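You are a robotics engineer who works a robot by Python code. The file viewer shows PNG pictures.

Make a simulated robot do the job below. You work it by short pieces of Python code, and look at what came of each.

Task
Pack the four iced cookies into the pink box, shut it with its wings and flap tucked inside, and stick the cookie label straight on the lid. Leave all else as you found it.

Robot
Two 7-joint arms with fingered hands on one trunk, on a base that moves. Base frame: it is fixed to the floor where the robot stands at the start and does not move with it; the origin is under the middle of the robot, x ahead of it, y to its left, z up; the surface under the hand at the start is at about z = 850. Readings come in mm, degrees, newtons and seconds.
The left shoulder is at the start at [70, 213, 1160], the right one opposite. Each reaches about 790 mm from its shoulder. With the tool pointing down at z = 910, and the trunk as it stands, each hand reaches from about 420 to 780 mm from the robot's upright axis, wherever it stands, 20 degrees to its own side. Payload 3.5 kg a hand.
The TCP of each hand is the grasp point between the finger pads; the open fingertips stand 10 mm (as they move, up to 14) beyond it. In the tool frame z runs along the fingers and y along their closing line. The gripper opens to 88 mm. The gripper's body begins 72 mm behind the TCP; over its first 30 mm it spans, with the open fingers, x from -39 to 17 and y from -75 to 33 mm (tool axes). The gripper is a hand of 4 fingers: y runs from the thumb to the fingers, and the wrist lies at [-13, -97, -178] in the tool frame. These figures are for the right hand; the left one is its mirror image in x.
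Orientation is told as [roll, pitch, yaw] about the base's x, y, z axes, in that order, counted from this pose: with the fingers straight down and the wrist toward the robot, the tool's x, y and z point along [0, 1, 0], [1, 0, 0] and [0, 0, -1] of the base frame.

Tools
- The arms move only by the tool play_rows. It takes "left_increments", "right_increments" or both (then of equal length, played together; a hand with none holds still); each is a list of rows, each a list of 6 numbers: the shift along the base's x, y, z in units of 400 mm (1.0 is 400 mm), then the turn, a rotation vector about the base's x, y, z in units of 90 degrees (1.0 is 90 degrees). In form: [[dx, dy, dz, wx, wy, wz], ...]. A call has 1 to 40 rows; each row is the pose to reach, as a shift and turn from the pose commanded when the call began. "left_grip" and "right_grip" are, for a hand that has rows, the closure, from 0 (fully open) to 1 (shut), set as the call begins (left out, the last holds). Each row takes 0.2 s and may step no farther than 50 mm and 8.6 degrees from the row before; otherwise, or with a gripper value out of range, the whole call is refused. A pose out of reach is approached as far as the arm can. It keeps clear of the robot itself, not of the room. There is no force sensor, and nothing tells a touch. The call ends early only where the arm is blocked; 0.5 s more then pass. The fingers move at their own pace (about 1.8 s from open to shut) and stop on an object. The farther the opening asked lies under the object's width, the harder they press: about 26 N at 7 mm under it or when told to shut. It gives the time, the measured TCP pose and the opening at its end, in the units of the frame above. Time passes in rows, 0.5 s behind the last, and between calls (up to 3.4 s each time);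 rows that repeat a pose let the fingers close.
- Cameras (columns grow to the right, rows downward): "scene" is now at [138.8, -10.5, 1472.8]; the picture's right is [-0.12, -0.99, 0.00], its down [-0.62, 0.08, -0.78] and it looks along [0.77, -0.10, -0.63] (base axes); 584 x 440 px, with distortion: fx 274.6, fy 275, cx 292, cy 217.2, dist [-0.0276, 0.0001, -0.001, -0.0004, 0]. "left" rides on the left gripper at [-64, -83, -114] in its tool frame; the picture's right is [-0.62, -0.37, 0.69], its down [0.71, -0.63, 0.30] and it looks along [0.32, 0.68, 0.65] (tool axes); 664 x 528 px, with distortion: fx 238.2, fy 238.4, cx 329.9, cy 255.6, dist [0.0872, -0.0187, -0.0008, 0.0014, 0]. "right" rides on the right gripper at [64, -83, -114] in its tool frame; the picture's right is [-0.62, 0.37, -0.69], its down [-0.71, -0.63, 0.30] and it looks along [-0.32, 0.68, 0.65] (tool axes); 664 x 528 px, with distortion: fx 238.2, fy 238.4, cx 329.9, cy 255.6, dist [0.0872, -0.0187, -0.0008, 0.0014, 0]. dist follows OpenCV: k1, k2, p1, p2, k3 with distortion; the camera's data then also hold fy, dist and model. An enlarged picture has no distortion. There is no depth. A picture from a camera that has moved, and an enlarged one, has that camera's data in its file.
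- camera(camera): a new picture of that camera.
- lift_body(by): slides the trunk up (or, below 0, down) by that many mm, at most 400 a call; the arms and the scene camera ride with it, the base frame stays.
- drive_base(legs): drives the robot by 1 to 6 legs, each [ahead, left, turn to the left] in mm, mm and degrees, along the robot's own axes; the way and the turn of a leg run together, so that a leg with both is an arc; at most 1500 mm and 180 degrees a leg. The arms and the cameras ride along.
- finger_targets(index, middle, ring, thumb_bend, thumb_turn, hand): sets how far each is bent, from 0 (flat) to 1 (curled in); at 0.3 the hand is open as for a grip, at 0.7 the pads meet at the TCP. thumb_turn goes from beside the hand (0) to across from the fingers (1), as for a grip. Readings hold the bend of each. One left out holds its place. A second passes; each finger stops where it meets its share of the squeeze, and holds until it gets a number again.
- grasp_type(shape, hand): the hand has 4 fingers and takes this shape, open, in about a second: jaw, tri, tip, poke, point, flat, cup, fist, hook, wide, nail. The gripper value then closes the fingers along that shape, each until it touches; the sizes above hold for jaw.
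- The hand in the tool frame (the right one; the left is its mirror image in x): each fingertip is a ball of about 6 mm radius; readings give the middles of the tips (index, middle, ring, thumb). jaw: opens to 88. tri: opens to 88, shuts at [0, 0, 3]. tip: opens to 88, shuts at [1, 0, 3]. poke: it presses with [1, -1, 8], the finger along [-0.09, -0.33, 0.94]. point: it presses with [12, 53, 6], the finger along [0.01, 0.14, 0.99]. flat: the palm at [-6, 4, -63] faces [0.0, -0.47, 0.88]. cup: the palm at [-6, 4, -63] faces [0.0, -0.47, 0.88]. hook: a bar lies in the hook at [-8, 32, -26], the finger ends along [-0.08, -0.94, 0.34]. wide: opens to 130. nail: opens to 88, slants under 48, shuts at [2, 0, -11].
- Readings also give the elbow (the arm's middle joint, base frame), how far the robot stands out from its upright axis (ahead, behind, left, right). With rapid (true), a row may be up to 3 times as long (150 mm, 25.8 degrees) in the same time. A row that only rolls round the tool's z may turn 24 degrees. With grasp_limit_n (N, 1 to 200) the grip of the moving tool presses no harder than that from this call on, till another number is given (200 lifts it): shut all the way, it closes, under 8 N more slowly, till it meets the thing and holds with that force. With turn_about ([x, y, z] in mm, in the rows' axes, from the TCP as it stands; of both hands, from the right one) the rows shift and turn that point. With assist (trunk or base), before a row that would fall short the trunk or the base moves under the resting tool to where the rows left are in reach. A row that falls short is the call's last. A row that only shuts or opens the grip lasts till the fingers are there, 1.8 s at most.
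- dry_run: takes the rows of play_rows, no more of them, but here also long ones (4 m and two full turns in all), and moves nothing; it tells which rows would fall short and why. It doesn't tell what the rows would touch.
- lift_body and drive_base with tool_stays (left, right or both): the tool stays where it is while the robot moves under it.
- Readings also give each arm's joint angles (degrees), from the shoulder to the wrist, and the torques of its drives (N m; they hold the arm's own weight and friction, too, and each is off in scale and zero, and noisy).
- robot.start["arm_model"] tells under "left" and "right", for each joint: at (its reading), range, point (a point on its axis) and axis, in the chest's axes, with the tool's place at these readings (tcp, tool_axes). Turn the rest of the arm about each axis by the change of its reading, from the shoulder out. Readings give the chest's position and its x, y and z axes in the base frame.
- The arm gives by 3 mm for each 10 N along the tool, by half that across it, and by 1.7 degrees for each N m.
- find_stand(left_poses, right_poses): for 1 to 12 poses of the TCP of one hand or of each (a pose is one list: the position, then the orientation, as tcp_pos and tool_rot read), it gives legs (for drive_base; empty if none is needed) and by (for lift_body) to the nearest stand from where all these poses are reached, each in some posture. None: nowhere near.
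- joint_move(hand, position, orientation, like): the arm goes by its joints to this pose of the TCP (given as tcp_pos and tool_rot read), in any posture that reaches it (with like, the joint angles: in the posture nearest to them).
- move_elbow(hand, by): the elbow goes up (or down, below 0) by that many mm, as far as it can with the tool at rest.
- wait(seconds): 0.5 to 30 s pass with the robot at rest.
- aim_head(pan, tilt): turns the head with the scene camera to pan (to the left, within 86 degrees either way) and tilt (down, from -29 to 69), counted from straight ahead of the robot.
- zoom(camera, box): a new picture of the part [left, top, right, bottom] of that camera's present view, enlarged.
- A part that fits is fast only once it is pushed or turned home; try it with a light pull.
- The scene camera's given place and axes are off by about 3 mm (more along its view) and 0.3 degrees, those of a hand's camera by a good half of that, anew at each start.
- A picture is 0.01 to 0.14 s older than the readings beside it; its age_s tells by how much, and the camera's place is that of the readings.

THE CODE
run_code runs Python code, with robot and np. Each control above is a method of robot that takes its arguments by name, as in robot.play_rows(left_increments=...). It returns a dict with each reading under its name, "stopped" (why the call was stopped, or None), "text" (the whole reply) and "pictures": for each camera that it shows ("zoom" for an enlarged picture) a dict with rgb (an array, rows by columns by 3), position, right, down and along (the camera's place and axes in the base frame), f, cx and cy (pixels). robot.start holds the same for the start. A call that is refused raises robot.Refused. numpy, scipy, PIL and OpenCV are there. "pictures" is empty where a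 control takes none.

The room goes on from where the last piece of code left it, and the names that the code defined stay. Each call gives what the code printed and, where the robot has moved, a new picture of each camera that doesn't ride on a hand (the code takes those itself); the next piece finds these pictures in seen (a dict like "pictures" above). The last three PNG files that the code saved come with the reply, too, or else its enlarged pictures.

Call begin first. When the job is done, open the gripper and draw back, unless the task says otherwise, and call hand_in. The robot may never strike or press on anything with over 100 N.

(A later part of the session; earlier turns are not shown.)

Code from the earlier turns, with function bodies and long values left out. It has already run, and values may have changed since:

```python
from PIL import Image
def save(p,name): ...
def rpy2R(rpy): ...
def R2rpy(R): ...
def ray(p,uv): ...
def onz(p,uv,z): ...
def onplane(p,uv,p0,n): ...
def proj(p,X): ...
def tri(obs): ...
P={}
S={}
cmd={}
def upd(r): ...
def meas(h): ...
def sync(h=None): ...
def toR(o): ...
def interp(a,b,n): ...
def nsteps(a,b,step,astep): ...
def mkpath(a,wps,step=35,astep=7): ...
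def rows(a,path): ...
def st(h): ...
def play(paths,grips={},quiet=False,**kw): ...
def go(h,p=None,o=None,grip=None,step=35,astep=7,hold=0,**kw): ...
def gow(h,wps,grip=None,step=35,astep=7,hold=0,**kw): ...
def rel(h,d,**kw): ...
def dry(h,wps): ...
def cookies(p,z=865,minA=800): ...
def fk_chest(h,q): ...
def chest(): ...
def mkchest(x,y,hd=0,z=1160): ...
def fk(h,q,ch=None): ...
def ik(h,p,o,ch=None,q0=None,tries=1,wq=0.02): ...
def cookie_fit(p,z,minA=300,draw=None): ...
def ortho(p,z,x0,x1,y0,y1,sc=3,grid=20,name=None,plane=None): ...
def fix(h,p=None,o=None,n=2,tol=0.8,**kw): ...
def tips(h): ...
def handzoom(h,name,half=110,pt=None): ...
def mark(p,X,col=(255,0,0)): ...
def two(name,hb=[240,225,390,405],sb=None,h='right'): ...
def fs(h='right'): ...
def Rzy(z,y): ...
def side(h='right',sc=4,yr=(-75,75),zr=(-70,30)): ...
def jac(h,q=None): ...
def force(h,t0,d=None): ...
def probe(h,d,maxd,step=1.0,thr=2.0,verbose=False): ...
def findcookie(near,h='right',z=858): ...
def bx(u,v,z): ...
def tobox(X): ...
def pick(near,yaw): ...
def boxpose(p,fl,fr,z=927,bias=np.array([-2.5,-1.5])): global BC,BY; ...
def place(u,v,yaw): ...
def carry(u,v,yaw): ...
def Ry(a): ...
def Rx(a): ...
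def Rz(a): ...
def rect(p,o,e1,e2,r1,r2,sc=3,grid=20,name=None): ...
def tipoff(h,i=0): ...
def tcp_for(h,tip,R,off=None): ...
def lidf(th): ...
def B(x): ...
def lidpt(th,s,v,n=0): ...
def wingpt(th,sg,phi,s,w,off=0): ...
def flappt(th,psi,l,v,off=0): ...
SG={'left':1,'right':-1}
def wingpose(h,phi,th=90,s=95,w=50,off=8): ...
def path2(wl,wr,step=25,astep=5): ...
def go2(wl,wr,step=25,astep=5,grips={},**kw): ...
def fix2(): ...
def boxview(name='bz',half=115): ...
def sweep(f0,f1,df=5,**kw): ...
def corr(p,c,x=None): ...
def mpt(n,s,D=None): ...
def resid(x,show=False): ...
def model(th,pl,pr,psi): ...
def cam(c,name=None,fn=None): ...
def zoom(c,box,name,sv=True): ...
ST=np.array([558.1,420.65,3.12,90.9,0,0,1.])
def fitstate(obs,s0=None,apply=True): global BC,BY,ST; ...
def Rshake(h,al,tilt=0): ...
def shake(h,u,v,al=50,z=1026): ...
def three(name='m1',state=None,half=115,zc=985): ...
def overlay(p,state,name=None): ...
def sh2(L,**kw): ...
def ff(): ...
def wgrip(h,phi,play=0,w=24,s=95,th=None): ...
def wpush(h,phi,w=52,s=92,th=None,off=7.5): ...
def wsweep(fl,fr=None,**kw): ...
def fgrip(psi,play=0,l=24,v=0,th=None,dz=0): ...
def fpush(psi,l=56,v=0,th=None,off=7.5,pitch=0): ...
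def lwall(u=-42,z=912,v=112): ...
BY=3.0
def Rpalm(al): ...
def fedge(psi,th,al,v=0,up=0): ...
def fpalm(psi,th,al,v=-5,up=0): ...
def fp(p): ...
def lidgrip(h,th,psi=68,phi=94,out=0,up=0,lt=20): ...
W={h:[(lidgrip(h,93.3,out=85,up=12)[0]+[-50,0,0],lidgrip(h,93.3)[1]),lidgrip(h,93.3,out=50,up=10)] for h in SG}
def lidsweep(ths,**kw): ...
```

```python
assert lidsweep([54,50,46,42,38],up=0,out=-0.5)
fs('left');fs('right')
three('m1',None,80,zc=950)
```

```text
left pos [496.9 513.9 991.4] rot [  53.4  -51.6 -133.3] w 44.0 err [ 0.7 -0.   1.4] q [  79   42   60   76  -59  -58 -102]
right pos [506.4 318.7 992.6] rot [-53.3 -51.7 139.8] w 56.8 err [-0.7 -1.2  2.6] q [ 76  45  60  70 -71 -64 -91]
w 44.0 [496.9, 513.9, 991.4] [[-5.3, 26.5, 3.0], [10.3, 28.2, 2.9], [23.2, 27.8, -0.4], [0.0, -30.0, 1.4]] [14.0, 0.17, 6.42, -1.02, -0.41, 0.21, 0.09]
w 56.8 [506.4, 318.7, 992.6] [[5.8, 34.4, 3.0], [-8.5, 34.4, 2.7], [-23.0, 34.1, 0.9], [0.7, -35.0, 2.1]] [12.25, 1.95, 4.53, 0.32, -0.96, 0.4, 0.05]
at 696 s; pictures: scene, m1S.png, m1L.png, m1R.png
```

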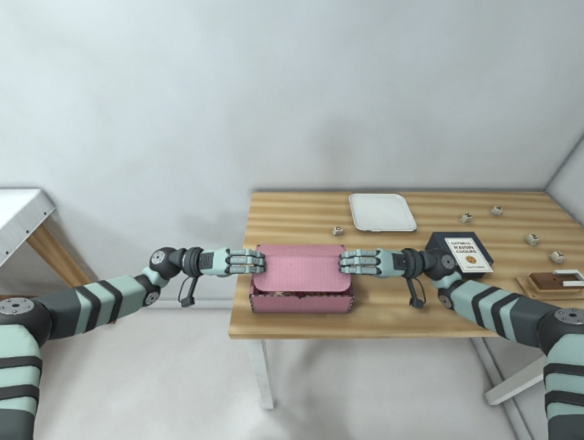

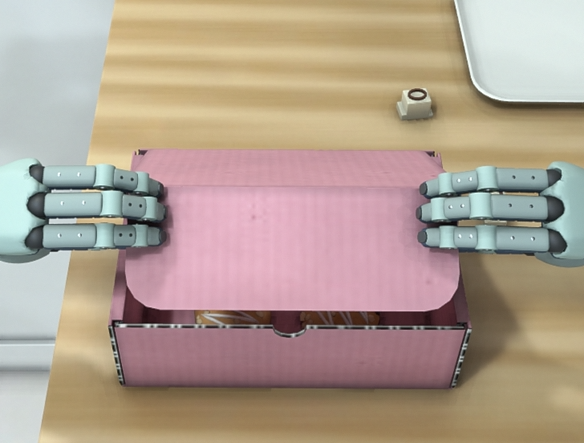

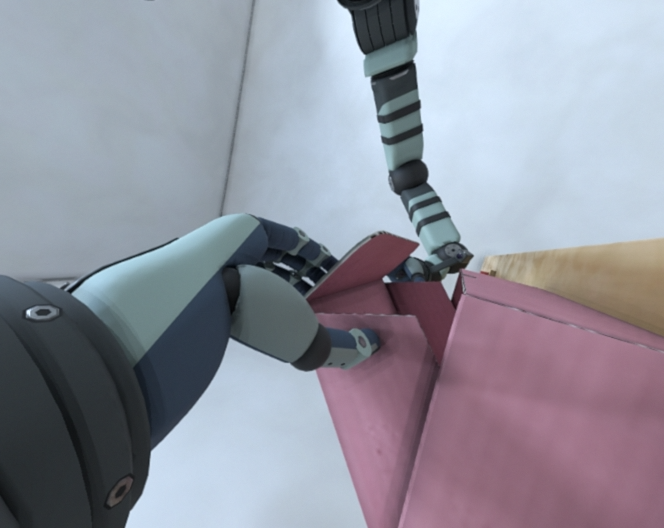

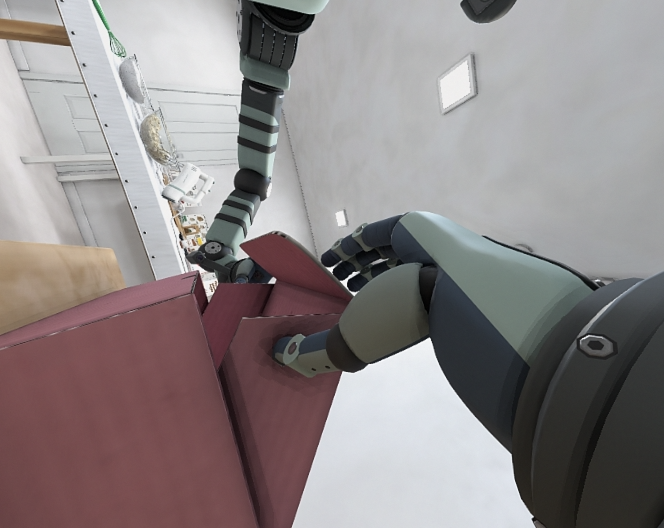

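```python
for h in SG: upd(robot.finger_targets(thumb_bend=0.08,hand=h))
upd(robot.wait(seconds=1.5)); fs('left');fs('right')
print([(tobox(tips(h)[3]),tips(h)[3][2]) for h in SG])
three('m1',None,80,zc=950)
```

```text
w 76.6 [497.1, 513.9, 991.4] [[-4.4, 27.9, 3.6], [8.8, 29.3, 2.6], [23.2, 27.8, -0.4], [3.5, -64.1, -5.4]] [14.19, 0.77, 6.65, -0.73, -0.57, 0.21, 0.04]
w 83.1 [505.9, 318.3, 991.6] [[5.8, 34.4, 3.0], [-8.5, 34.4, 2.7], [-23.0, 34.1, 0.9], [-3.7, -62.8, -5.0]] [12.08, 1.66, 4.7, -0.17, -0.97, 0.29, 0.1]
[(array([-15.9, 129.3]), np.float64(944.8327771290042)), (array([ -18.4, -130. ]), np.float64(946.0066394156404))]
at 700 s; pictures: scene, m1S.png, m1L.png, m1R.png
```

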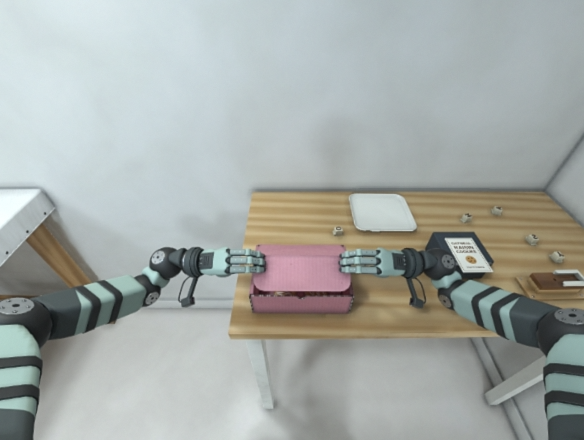

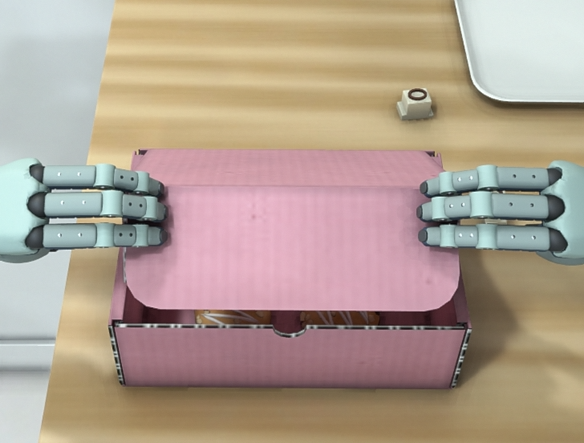

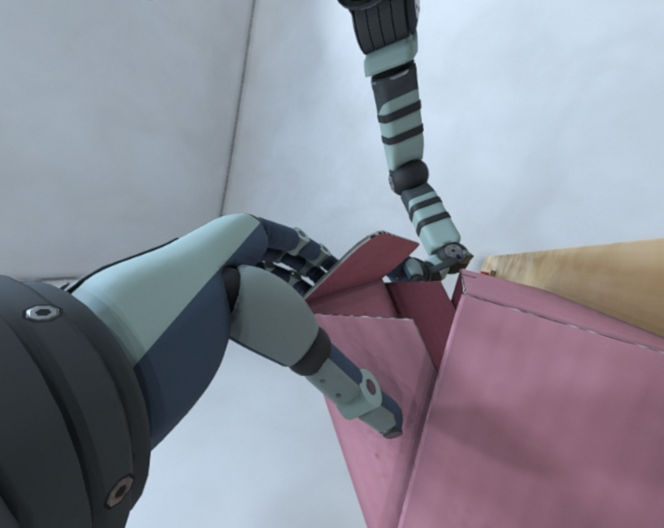

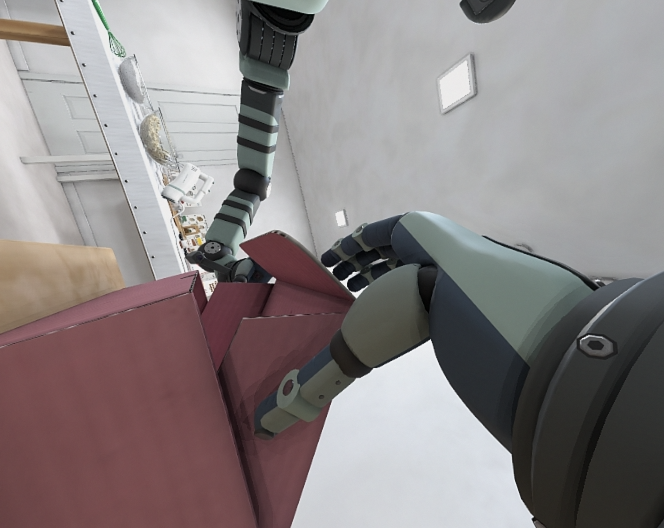

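```python
assert lidsweep([35,32,29,26,23],up=0,out=0)
fs('left');fs('right')
three('m1',None,80,zc=950); import shutil; shutil.copy('m1S.png','held.png'); shutil.copy('m1R.png','heldR.png')
assert lidsweep([26,30,34,38,42,46,50,54],up=0,out=0)
assert go2([lidgrip('left',56,up=12,out=10)],[lidgrip('right',56,up=12,out=10)],step=5)
three('m2',None,80,zc=950)
Image.fromarray(np.hstack([np.array(Image.open('held.png')),np.array(Image.open('m2S.png'))])).save('m2S.png')
```

```text
left pos [485.3 513.4 958.8] rot [  67.   -39.7 -143. ] w 76.9 err [ 0.5 -0.4  2. ] q [  78   40   54   74  -65  -59 -118]
right pos [495.5 317.9 959.4] rot [-67.1 -39.9 149.8] w 83.1 err [-0.2 -0.8  2.6] q [  72   46   62   70  -69  -68 -111]
w 76.9 [485.3, 513.4, 958.8] [[-4.4, 27.9, 3.6], [9.3, 28.7, 3.9], [23.2, 27.8, -0.4], [3.5, -64.1, -5.4]] [14.23, 0.95, 6.03, -0.85, -0.52, 0.34, 0.02]
w 83.1 [495.5, 317.9, 959.4] [[5.8, 34.4, 3.0], [-8.5, 34.4, 2.7], [-23.0, 34.1, 0.9], [-3.7, -62.8, -5.0]] [11.24, 1.69, 4.77, -0.06, -1.08, 0.17, 0.07]
left pos [ 518.1  514.1 1020. ] rot [  30.4  -61.5 -114.3] w 75.5 err [ 0.8 -1.5 -0.9] q [ 79  42  67  73 -54 -58 -85]
right pos [ 527.6  318.2 1022.8] rot [-30.4 -61.6 120.7] w 83.2 err [-0.7 -2.4  1.9] q [ 74  47  74  71 -55 -66 -81]
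left pos [ 517.7  525.7 1036.4] rot [  26.6  -62.4 -110.9] w 75.5 err [0.2 0.  0.3] q [ 80  44  68  74 -54 -58 -82]
right pos [ 530.   309.4 1038.6] rot [-26.9 -62.5 117.7] w 83.2 err [ 0.4 -1.2  2.5] q [ 76  49  75  72 -54 -66 -78]
at 707 s; pictures: scene, m2L.png, m2R.png, m2S.png
```

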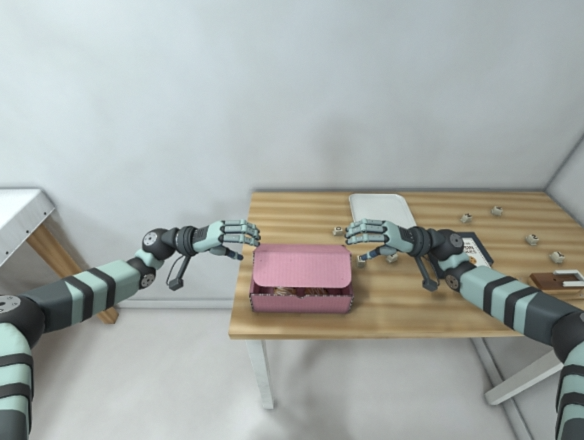

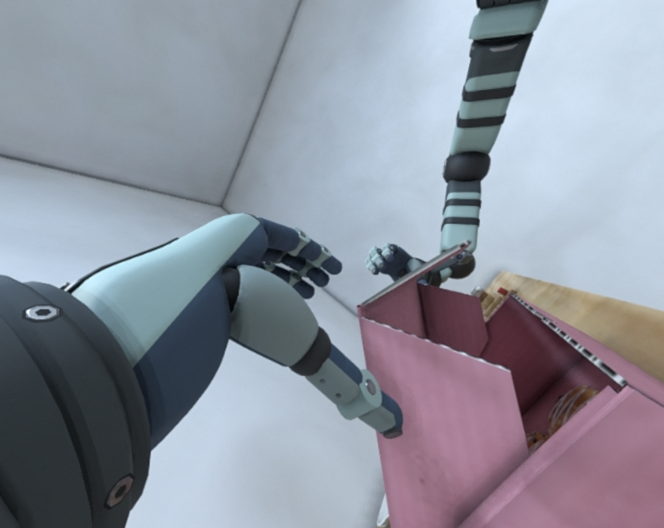

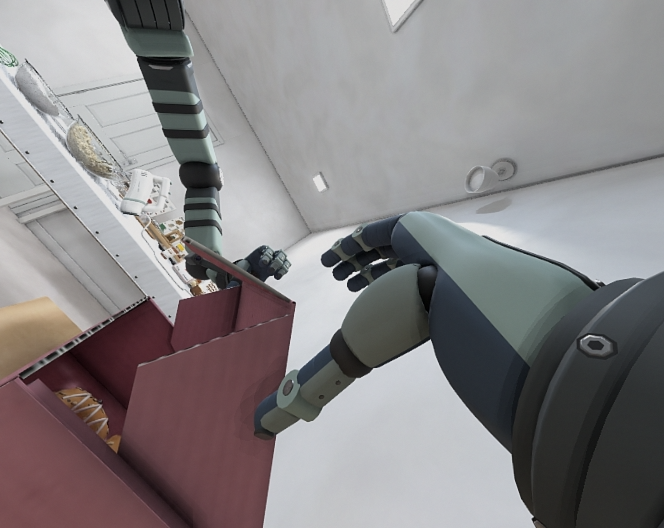

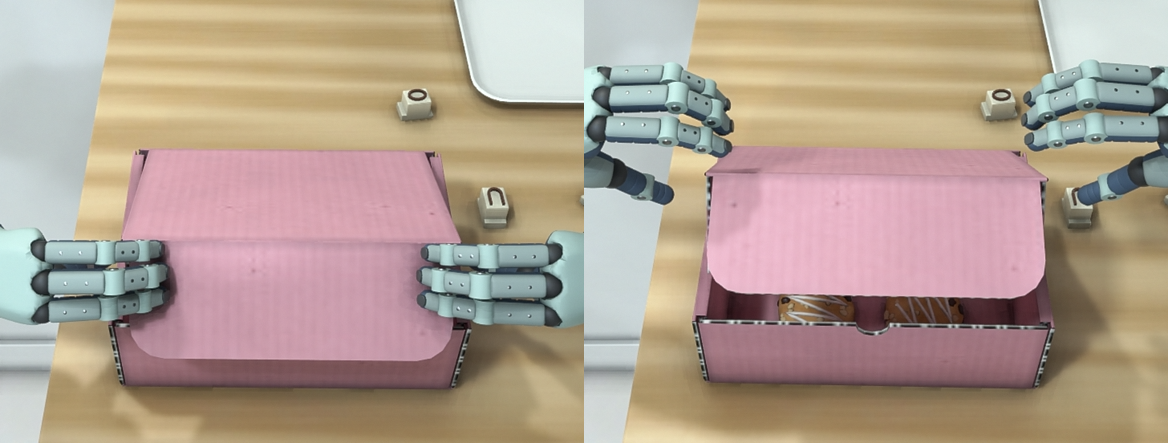

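```python
fitstate({'S':dict(FL=(110,321),FR=(472,329),FLb=(121,381),FRb=(453,389),lidL=(121,174),lidR=(465,178),fL=(165,294),fR=(418,297)),'L':dict(lidL=(359,309),wL=(511,371),FL=(629,387),FR=(511,291),wR=(481,299)),'R':dict(lidR=(295,303),wR=(138,366),FR=(20,376),FL=(150,297),wL=(181,299))},s0=[550,420,3,43,89,89,70])
def backstop(al=135,tilt=45,u=83,v=8,z=906):
    Rb=Rz(-BY)@Rshake('left',al); Rb=Rx(tilt)@Rb; R=Rz(BY)@Rb
    return tcp_for('left',bx(u,v,z),R,[9,56,2]),R
def tuck(th,psi,l=45,pitch=-43,off=8.5,yaw=0,v=0):
    R=Rz(BY)@rpy2R([0,pitch,yaw]); return tcp_for('right',B(flappt(th,psi,l,v,off)),R,[0,-50,1]),R
p,R=backstop(); print('left axes',R.T, 'tips',[ (tobox(p+R@t),round((p+R@t)[2])) for t in np.array([[-6,55,0],[9,56,2],[24,55,-2],[-88,-42,-63],[-64,-83,-114],[13,-97,-178],[0,20,-68]])])
for b in [(7,409,3.6,1160),(-40,470,-30,1160),(0,430,-20,1160),(20,400,-20,1100)]:
    ch=mkchest(*b); print(b)
    for al,tilt in ((135,45),(120,55),(135,60)):
        q,e=ik('left',*backstop(al,tilt),ch,q0=[80,40,60,60,-20,-50,-60],tries=2); print('  L',al,tilt,q.round(0),round(e,1),[x.round(0) for x in fk('left',q,ch)[2][3::2]])
    for yw in (0,25):
      for th,ps in ((43,70),(20,108)):
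        q,e=ik('right',*tuck(th,ps,yaw=yw),ch,q0=[110,30,60,110,40,50,0],tries=2); print('  R',yw,th,q.round(0),round(e,1),[x.round(0) for x in fk('right',q,ch)[2][3::2]])
```

```text
state x,y,yaw,lid,wingL,wingR,flap [552.4 419.1   2.2  41.8  76.3  85.9  92. ] res [2.9 3.9 1.8 2.4 1.8 2.9 2.1 1.2 8.1 0.6 2.  3.3 8.3 4.6 3.2 3.  1.5 3.7]
left axes [[-0.03  0.71 -0.71]
 [ 0.73 -0.47 -0.5 ]
 [-0.69 -0.53 -0.5 ]] tips [(array([83.7, -1.1]), 918), (array([83.,  8.]), 906), (array([85.1, 21.1]), 898), (array([59.7, 20.9]), 1056), (array([66.7, 83.9]), 1085), (array([102.1, 177.3]), 1070), (array([107. ,  54.6]), 965)]
(7, 409, 3.6, 1160)
  L 135 45 [ 85.  -2.  45.  12.   1. -82.  -3.] 1.9 [array([ 354.,  613., 1116.]), array([ 645.,  600., 1070.])]
  L 120 55 [103.  12.  54.  60.  26. -39. -17.] 0.0 [array([ 348.,  681., 1208.]), array([ 587.,  565., 1094.])]
  L 135 60 [ 90.  -8.  31.  12.   0. -83.   5.] 2.8 [array([ 354.,  589., 1135.]), array([ 646.,  552., 1109.])]
  R 0 43 [139. -21.  47. 125.  82.  39.  64.] 3.7 [array([ 269.,  338., 1350.]), array([ 322.,  396., 1119.])]
  R 0 20 [ 77.  25.  83. 122.  30. 101. -54.] 0.0 [array([ 365.,  120., 1096.]), array([ 323.,  398., 1034.])]
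  R 25 43 [131.  20.  41. 132.   6.  66. -36.] 0.1 [array([ 321.,  132., 1329.]), array([ 342.,  334., 1115.])]
  R 25 20 [132. -20.  20. 126.  20.  77.  19.] 0.1 [array([ 302.,  326., 1322.]), array([ 346.,  334., 1034.])]
(-40, 470, -30, 1160)
  L 135 45 [104.  51.  49.  61.  25. -55. -21.] 0.0 [array([ 406.,  708., 1190.]), array([ 648.,  600., 1070.])]
  L 120 55 [112.  57.  52.  83.  35. -24. -19.] 0.0 [array([ 393.,  737., 1211.]), array([ 587.,  565., 1094.])]
  L 135 60 [111.  40.  39.  59.  34. -54. -20.] 0.0 [array([ 412.,  659., 1224.]), array([ 650.,  552., 1108.])]
  R 0 43 [116. -14.  66.  94.  35.  54. -21.] 0.0 [array([ 181.,  206., 1275.]), array([ 320.,  398., 1115.])]
  R 0 20 [110. -21.  52.  90.  25.  59. -19.] 0.0 [array([ 197.,  234., 1237.]), array([ 323.,  398., 1034.])]
  R 25 43 [115.  -4.  53.  95. -12.  32. -55.] 0.0 [array([ 169.,  154., 1270.]), array([ 342.,  334., 1115.])]
  R 25 20 [108. -12.  40.  88. -25.  36. -58.] 0.0 [array([ 192.,  180., 1226.]), array([ 346.,  334., 1034.])]
(0, 430, -20, 1160)
  L 135 45 [104.  45.  50.  67.  23. -53. -21.] 0.0 [array([ 411.,  712., 1197.]), array([ 648.,  600., 1070.])]
  L 120 55 [111.  50.  52.  88.  32. -23. -17.] 0.0 [array([ 396.,  737., 1220.]), array([ 587.,  565., 1094.])]
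  L 135 60 [111.  34.  42.  65.  33. -52. -19.] 0.0 [array([ 418.,  665., 1232.]), array([ 650.,  552., 1108.])]
  R 0 43 [102.  -8.  84. 103.  79.  70.  -1.] 0.1 [array([ 279.,  177., 1219.]), array([ 320.,  397., 1115.])]
  R 0 20 [ 97.  -9.  70. 101.  55.  77. -13.] 0.0 [array([ 284.,  176., 1185.]), array([ 323.,  398., 1034.])]
  R 25 43 [121.   3.  52. 112.  -7.  49. -50.] 0.0 [array([ 240.,  126., 1298.]), array([ 342.,  334., 1115.])]
  R 25 20 [117. -12.  32. 106. -27.  55. -50.] 0.0 [array([ 265.,  188., 1270.]), array([ 346.,  334., 1034.])]
(20, 400, -20, 1100)
  L 135 45 [117.  52.  47.  76.  32. -55. -23.] 0.0 [array([ 407.,  718., 1172.]), array([ 648.,  600., 1070.])]
  L 120 55 [122.  57.  52.  95.  42. -26. -18.] 0.0 [array([ 388.,  742., 1183.]), array([ 587.,  565., 1094.])]
  L 135 60 [123.  40.  39.  74.  40. -54. -20.] 0.0 [array([ 415.,  669., 1212.]), array([ 650.,  552., 1108.])]
  R 0 43 [ 68.  -9. 120. 108.  56.  93. -72.] 0.1 [array([ 291.,  151., 1007.]), array([ 320.,  398., 1115.])]
  R 0 20 [ 79.  -6.  98. 105.  61.  88. -40.] 0.0 [array([ 299.,  133., 1050.]), array([ 323.,  398., 1034.])]
  R 25 43 [126.   3.  67. 114.  17.  47. -36.] 0.0 [array([ 245.,  100., 1264.]), array([ 342.,  334., 1115.])]
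  R 25 20 [124.  -8.  48. 112.  -5.  55. -39.] 0.0 [array([ 265.,  148., 1249.]), array([ 346.,  334., 1034.])]
at 707 s; pictures: none, as the robot has not moved
```

```python
fitstate({'S':dict(FL=(110,321),FR=(472,329),FLb=(121,381),FRb=(453,389),lidL=(121,174),lidR=(465,178),fM=(291,296)),'L':dict(lidL=(359,309),FL=(629,387),FR=(511,291),fL=(466,243)),'R':dict(lidR=(295,303),FR=(20,376),FL=(150,297),fR=(186,238))},s0=[552,419,2.2,42,89,89,70])
ST[4:6]=89
overlay(P['S'],ST[3:],'o1');overlay(P['L'],ST[3:],'o2');overlay(P['R'],ST[3:],'o3');
```

```text
state x,y,yaw,lid,wingL,wingR,flap [550.8 418.9   1.9  43.5  89.   89.   71.9] res [2.  2.7 1.  1.5 2.3 0.4 1.  8.9 1.5 1.1 2.6 5.7 1.3 1.1 2.2]
at 707 s; pictures: o1.png, o2.png, o3.png
```

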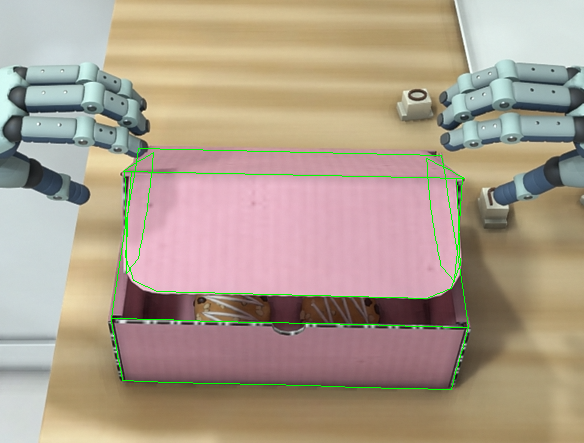

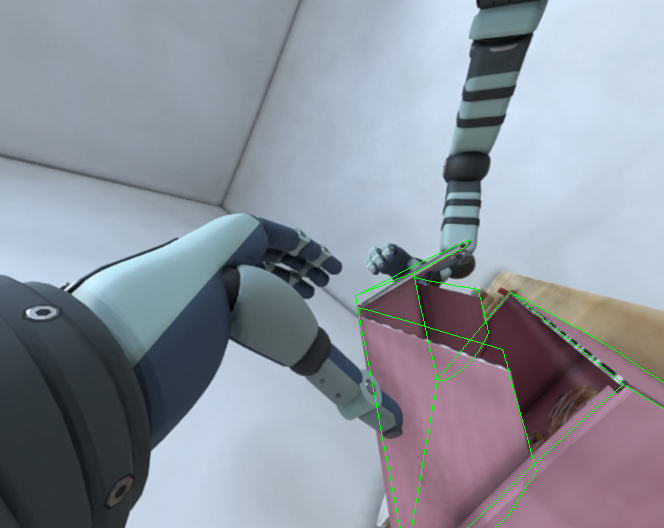

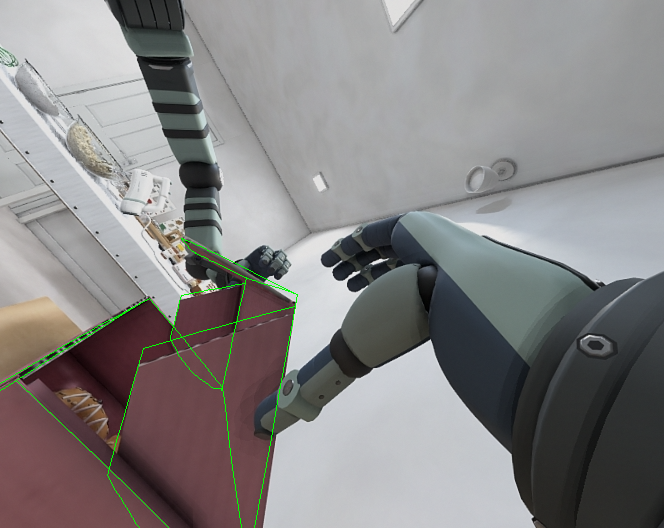

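```python
assert go2([(cmd['left'][0]+[0,35,40],None),(cmd['left'][0]+[0,45,130],Rz(BY)@rpy2R([0,-35,-75]))],[(cmd['right'][0]+[0,-35,40],None),(cmd['right'][0]+[0,-45,110],Rz(BY)@rpy2R([0,-40,60]))],step=15,astep=4)
def driveto(X,Y,H):
    x,y,hd=S['robot x, y, heading']; d=Rz(-hd)@np.array([X-x,Y-y,0])
    legs=[[float(d[0]),float(d[1]),0]]+([[0,0,float(H-hd)]] if abs(H-hd)>0.7 else [])
    r=upd(robot.drive_base(legs=legs)); print(r['stopped'],r['robot x, y, heading']); sync()
driveto(-40,470,-30)
upd(robot.finger_targets(index=0.25,middle=0.25,ring=0.25,thumb_bend=0.1,thumb_turn=0.1,hand='left'))
upd(robot.grasp_type(shape='jaw',hand='right'))
upd(robot.aim_head(pan=25,tilt=44)); sync(); st('left'); st('right')
pl,Rl=backstop()
wl=[(pl+[20,70,200],Rl),(pl+[22,0,70],Rl),(pl+[15,0,0],Rl)]
pr,Rr=tuck(43,72,yaw=15,off=30); wr=[(pr+[-20,-120,50],Rr),(pr,Rr)]
dry('left',wl); dry('right',wr+[tuck(t,p,yaw=15) for t,p in ((43,72),(38,90),(34,108),(20,108))])
```

```text
left pos [ 518.8  568.5 1166. ] rot [  0.  -34.9 -73.1] w 75.5 err [ 1.3 -2.2 -0.1] q [134  53  46  96  -7 -45 -74]
right pos [ 529.2  265.1 1145.7] rot [  0.1 -40.   62. ] w 83.2 err [-0.4 -0.5 -0.4] q [138  71  46 111   5 -26 -81]
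None [-43.4, 469.3, -30.7]
left pos [ 471.   313.3 1166.1] rot [   0.2  -34.9 -107.4] w 126.9 err [0. 0. 0.] q [134  53  46  96  -7 -45 -74]
right pos [ 309.6   55.9 1146.7] rot [  0.2 -39.9  27.8] w 83.2 err [0. 0. 0.] q [138  71  46 111   5 -26 -81]
every row is in reach
left fingertips at the last pose, as now bent (base frame): [[650.0, 423.0, 919.0], [650.0, 431.0, 906.0], [652.0, 444.0, 898.0], [626.0, 443.0, 1057.0]]
every row is in reach
right fingertips at the last pose, as now bent (base frame): [[546.0, 443.0, 1002.0], [551.0, 430.0, 1001.0], [554.0, 415.0, 1004.0], [477.0, 417.0, 934.0]]
at 717 s; pictures: scene
```

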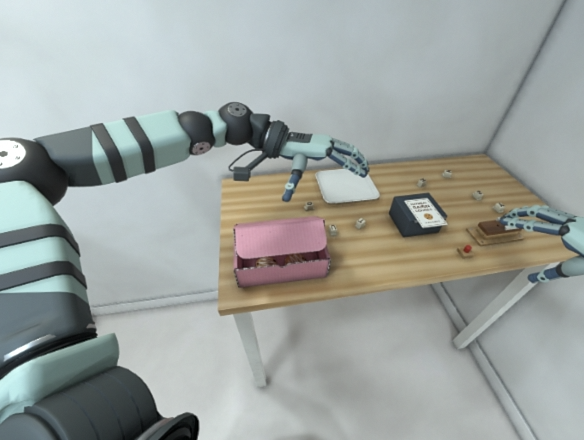

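```python
fs('left')
assert gow('left',wl,step=15,astep=4); fix('left',n=1)
assert go('left',*backstop(u=83),step=3); print(tobox(tips('left')),tips('left')[:,2])
assert gow('right',wr,step=15,astep=4); fix('right',n=1); fs()
three('m1',ST[3:],80,zc=960)
```

```text
w 126.9 [471.0, 313.3, 1166.1] [[-4.5, 53.8, -0.3], [8.2, 57.4, 2.1], [24.2, 55.8, -2.6], [-88.8, -41.4, -62.8]] [12.41, -4.67, 8.7, -3.4, -0.95, 0.14, 0.03]
left pos [611.3 452.3 941.3] rot [-54.6  30.2 -33.3] w 126.8 err [ 1.7  1.3 -0.1] q [104  50  44  58  18 -58 -17]
left pos [607.9 451.8 942.2] rot [-54.6  30.2 -33.3] w 126.8 err [-1.7  0.8  0.8] q [105  50  44  59  18 -57 -17]
left pos [594.7 453.4 942.8] rot [-54.6  30.2 -33.3] w 127.5 err [0.1 2.4 1.4] q [108  53  43  66  19 -54 -18]
[[86.2  0.7]
 [84.   9.2]
 [86.2 23.7]
 [60.3 21.9]] [ 918.36  907.1   898.98 1057.63]
right pos [ 496.7  427.3 1067.2] rot [ -0.2 -42.9  17. ] w 83.2 err [-1.4  0.9 -1.1] q [113  -2  65 102   7  46 -51]
right pos [ 498.8  426.2 1068.9] rot [ -0.3 -42.9  17. ] w 83.2 err [ 0.7 -0.2  0.6] q [113  -2  65 101   7  45 -51]
w 83.2 [498.8, 426.2, 1068.9] [[4.9, 50.0, 2.0], [-8.4, 50.7, 3.0], [-23.8, 50.9, 0.0], [-0.6, -49.7, 0.1]] [11.65, 3.19, 5.86, -2.14, -1.04, 0.3, 0.13]
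at 736 s; pictures: scene, m1S.png, m1L.png, m1R.png
```

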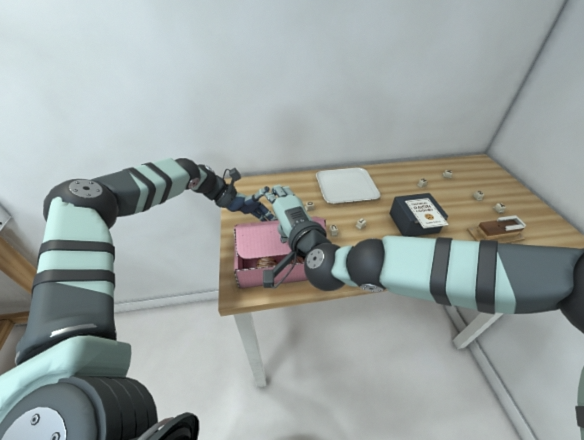

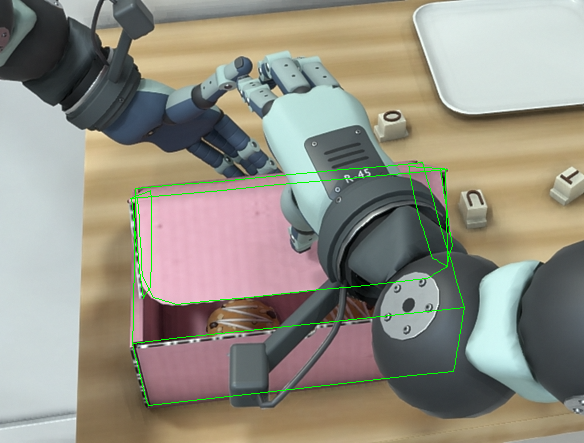

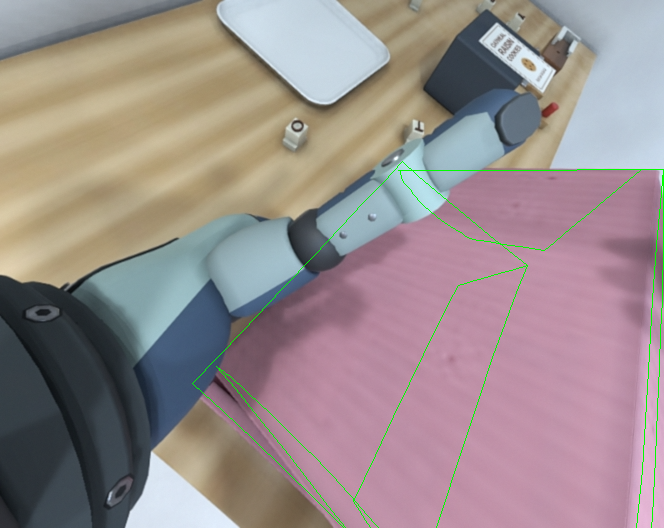

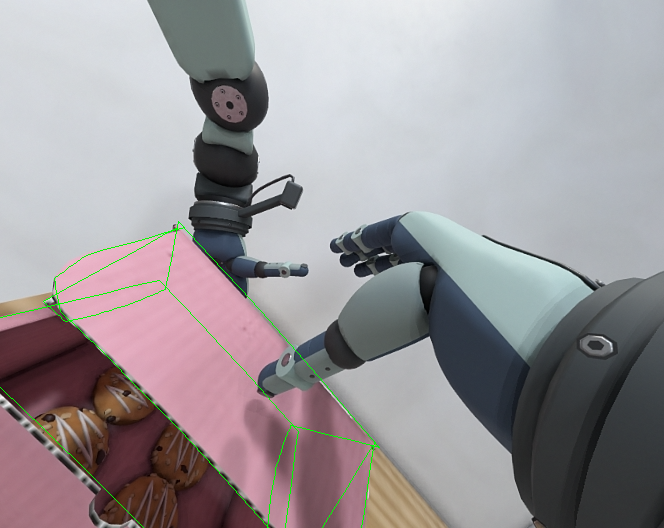

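```python
def tuck(th,psi,off=8.5,yaw=15,v=6,du=0,dz=0):
    a=psi-th; pitch=np.interp(a,[28,88],[-12,-45]); l=np.interp(a,[28,88],[48,45])
    R=Rz(BY)@rpy2R([0,pitch,yaw]); return tcp_for('right',B(flappt(th,psi,l,v,off)+np.array([du,0,dz])),R,[0,-41.4,3.1]),R
TP=[(42,78),(40.5,84),(39,90),(38,96),(37,101),(36,105),(35,108)]
dry('right',[tuck(43.5,72,off=14)]+[tuck(*x) for x in TP]+[tuck(30,110),tuck(22,110)])
assert go('right',*tuck(43.5,72,off=16),grip=0.2,step=6,astep=3); fix('right',n=1); fs()
t0=np.array(S['right_joint torques']); tl0=np.array(S['left_joint torques'])
assert go('right',*tuck(43.5,72),step=2,quiet=True)
for x in TP[:4]:
    assert go('right',*tuck(*x),step=2,astep=1.2,quiet=True); print(x,force('right',t0),force('left',tl0),S['right_fingertips'][3])
three('m1',(38,89,89,96),80,zc=960)
```

```text
every row is in reach
right fingertips at the last pose, as now bent (base frame): [[540.0, 445.0, 1006.0], [545.0, 432.0, 1005.0], [548.0, 417.0, 1008.0], [473.0, 420.0, 935.0]]
right pos [ 508.1  433.  1032.4] rot [  0.1 -12.2  16.8] w 70.0 err [ 1.5 -0.7 -0.6] q [116 -14  74  76  40   7 -40]
right pos [ 506.2  434.5 1033.2] rot [  0.  -12.3  16.9] w 70.0 err [-0.4  0.8  0.2] q [116 -14  74  77  40   8 -40]
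w 70.0 [506.2, 434.5, 1033.2] [[5.0, 40.8, 2.3], [-8.6, 41.4, 3.5], [-23.1, 41.6, 1.0], [0.4, -42.2, 2.7]] [11.3, 4.24, 4.78, -2.6, -0.83, 0.42, 0.12]
(42, 78) [ 0.62  0.05 -0.32] [ 0.03 -0.63 -0.42] [-0.4, -42.1, 2.1]
(40.5, 84) [ 0.7  -0.24 -0.22] [ 0.45 -0.09  0.05] [1.0, -42.8, 3.1]
(39, 90) [ 0.78 -0.08 -0.98] [ 0.85 -0.14  0.08] [0.2, -41.2, 1.8]
(38, 96) [ 1.16 -0.1  -0.68] [ 0.32 -0.37  0.  ] [-0.2, -42.7, 2.4]
at 746 s; pictures: scene, m1S.png, m1L.png, m1R.png
```

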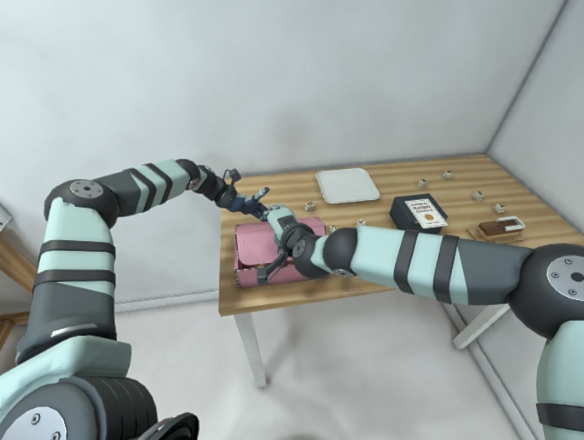

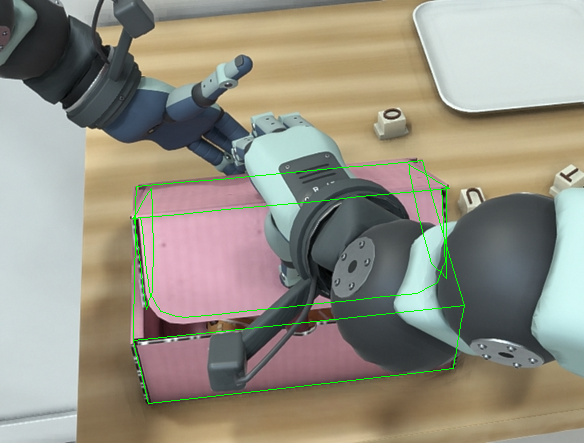

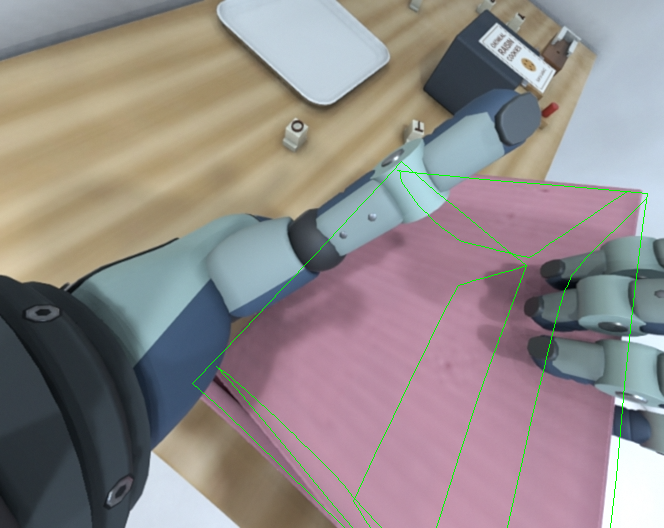

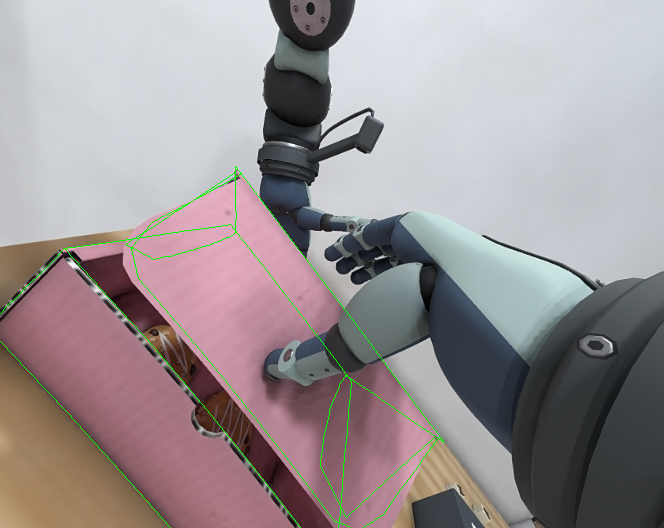

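```python
for x,du in zip(TP[4:],(1,2,3)):
    assert go('right',*tuck(*x,du=du),step=2,astep=1.2,quiet=True); print(x,force('right',t0),force('left',tl0),S['right_fingertips'][3])
three('m1',(35,89,89,108),70,zc=950)
print(tobox(tips('right')[3]),tips('right')[3][2]); fs('left')
```

```text
(37, 101) [-0.72 -0.68  0.46] [ 1.31 -0.63 -0.31] [1.1, -42.4, 1.9]
(36, 105) [-2.71 -1.6   1.07] [1.25 0.08 0.8 ] [-0.1, -40.5, 3.7]
(35, 108) [ 1.36  0.12 -0.61] [ 2.75 -0.35 -0.55] [0.1, -42.0, 1.9]
[-65.6   6.6] 974.7336433100716
w 127.4 [594.2, 452.2, 941.8] [[-6.5, 56.0, 0.3], [10.6, 57.1, 0.8], [24.2, 55.8, -2.6], [-88.8, -41.4, -62.8]] [13.75, -2.79, 7.15, -2.0, -0.53, -0.73, -0.08]
at 749 s; pictures: scene, m1S.png, m1L.png, m1R.png
```

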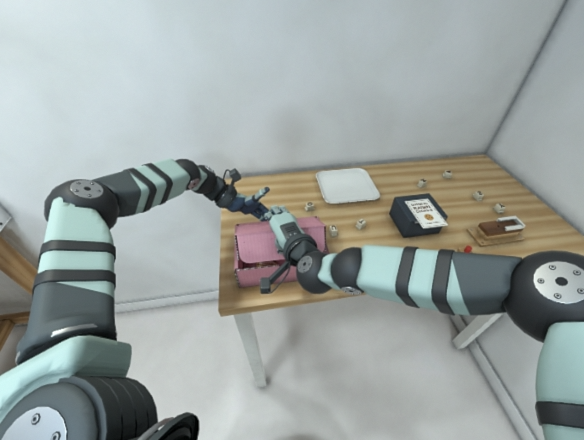

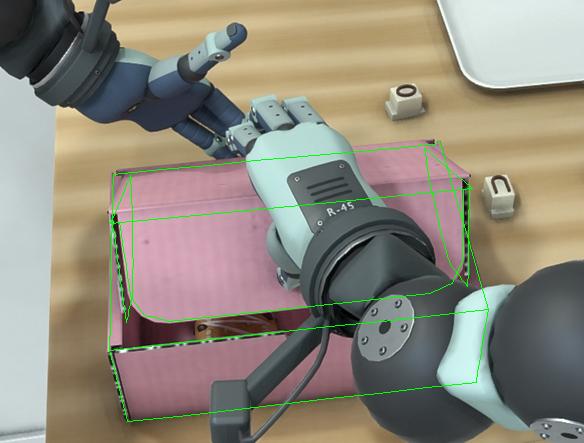

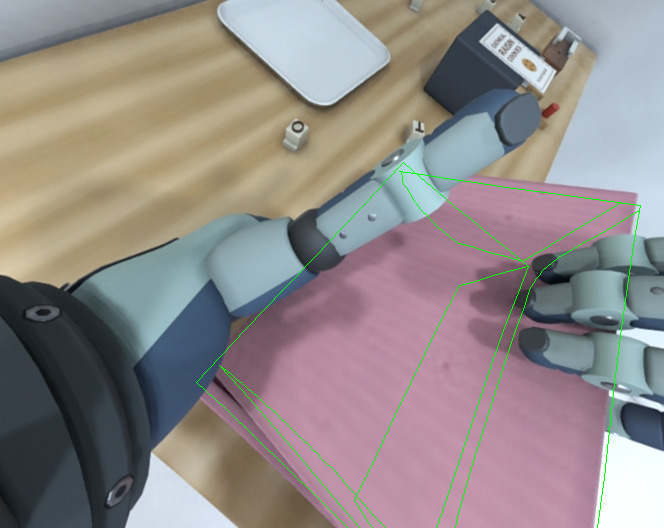

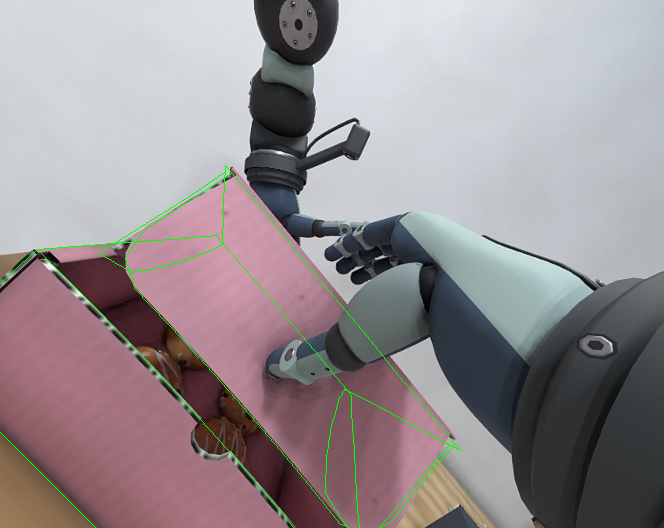

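```python
s=fitstate({'S':dict(FL=(109,349),FLb=(126,421),lidL=(110,213),lidR=(468,176),fL=(160,322),BR=(440,141),BL=(113,173)),'L':dict(lidR=(637,194)),'R':dict(FL=(36,251),lidL=(231,167),lidR=(455,437),fL=(134,289),fR=(343,524))},s0=[551.5,419,1.9,37,89,89,106],apply=False)
print('tip',flappt(s[3],s[6],71,0))
X,e=tri([(P['S'],(160,322)),(P['R'],(134,289))]); print('fL tri',tobox(X),X[2],e)
X,e=tri([(P['S'],(109,349)),(P['R'],(36,251))]); print('FL tri',tobox(X),X[2],e)
overlay(P['R'],(s[3],89,89,s[6]),'o1');
```

```text
state x,y,yaw,lid,wingL,wingR,flap [553.4 419.5   2.5  36.1  89.   89.  103.3] res [0.7 1.2 2.  2.1 4.8 2.2 1.6 1.7 1.7 1.8 1.9 2.4 2.5]
tip [-71.8    0.   949.95]
fL tri [-58.4  83.4] 935.942625601232 [2.0, 2.0]
FL tri [-70.4 116.6] 927.6289982689269 [0.5, 0.5]
at 749 s; pictures: o1.png
```

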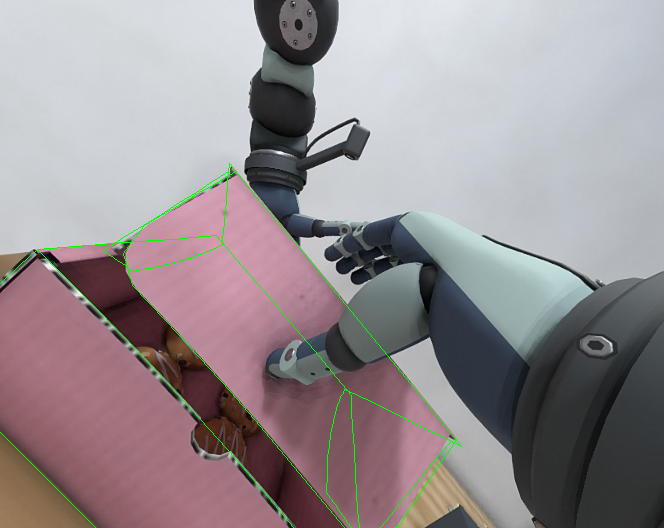

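```python
def thumb_to(u,z,pitch):
    R=Rz(BY)@rpy2R([0,pitch,15]); return tcp_for('right',bx(u,6,z),R,[0,-41.4,3.1]),R
print(tobox(cmd['right'][0]+cmd['right'][1]@np.array([0,-41.4,3.1])),(cmd['right'][0]+cmd['right'][1]@np.array([0,-41.4,3.1]))[2],R2rpy(cmd['right'][1]))
t1=np.array(S['right_joint torques'])
for u_,z_,pt in ((-65,968,-38),(-65,962,-39.5),(-65,957,-41)):
    assert go('right',*thumb_to(u_,z_,pt),step=2,astep=1,quiet=True); print(z_,force('right',t1),force('left',tl0),tobox(tips('right')[3]),tips('right')[3][2])
three('m1',None,70,zc=950)
```

```text
[-64.4   6. ] 972.0195147885645 [ -0.   -36.75  16.9 ]
968 [-3.07 -1.13  1.23] [2.62 1.07 0.16] [-67.5   5.8] 970.8124037947632
962 [ 0.83  0.38 -0.7 ] [ 3.61  1.68 -0.36] [-66.3   5.8] 963.515115820815
957 [ 0.18 -0.45 -0.34] [1.57 0.22 0.08] [-67.1   8.2] 959.4723042917786
at 752 s; pictures: scene, m1S.png, m1L.png, m1R.png
```

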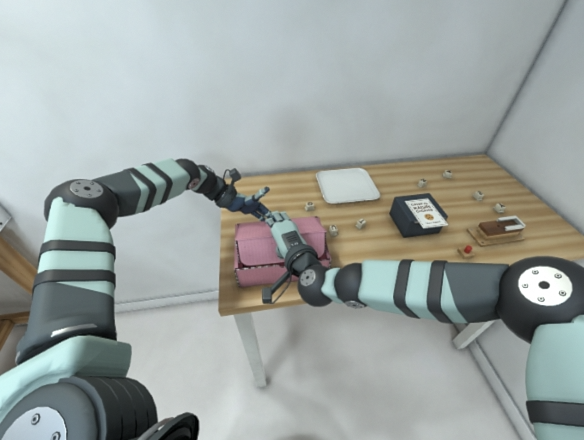

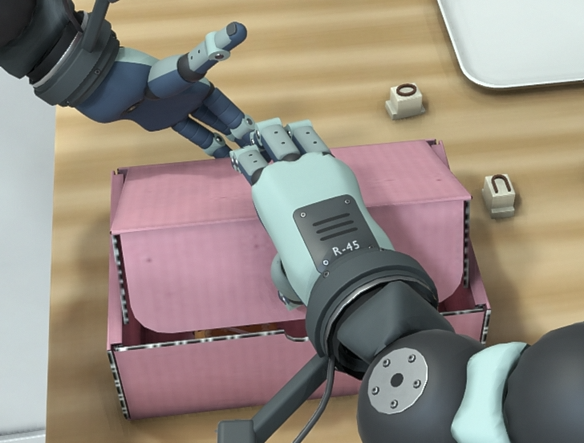

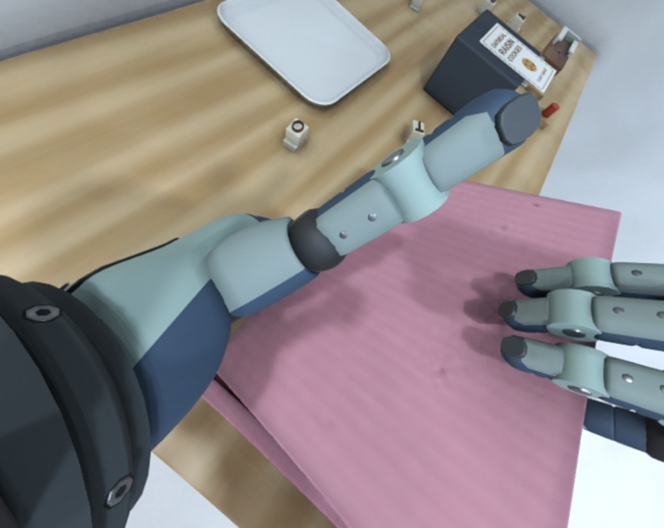

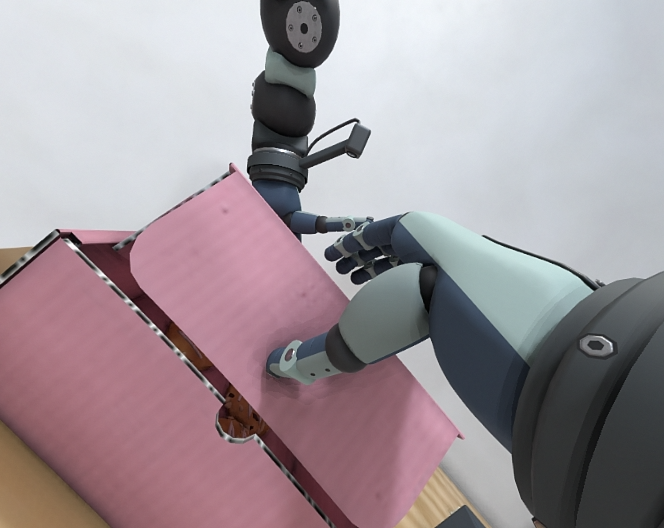

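```python
for u_,z_,pt in ((-65,953,-42),(-66,949,-43),(-67.5,945,-44),(-69,942,-44.5)):
    assert go('right',*thumb_to(u_,z_,pt),step=2,astep=1,quiet=True); print(z_,force('right',t1),force('left',tl0),tobox(tips('right')[3]),tips('right')[3][2])
three('m1',None,70,zc=950)
```

```text
953 [-2.07 -1.83  1.3 ] [ 1.89  0.51 -0.62] [-67.4   5.7] 956.1853532749818
949 [-2.63 -1.24  1.24] [ 3.21 -0.23  0.89] [-66.5   6.7] 950.0009051966813
945 [-1.38 -1.21  0.81] [ 0.83 -0.35  0.12] [-68.9   7. ] 946.3325269402857
942 [ 1.03 -0.28  0.21] [2.7  0.63 0.14] [-70.9   5.5] 942.5385523756468
at 756 s; pictures: scene, m1S.png, m1L.png, m1R.png
```

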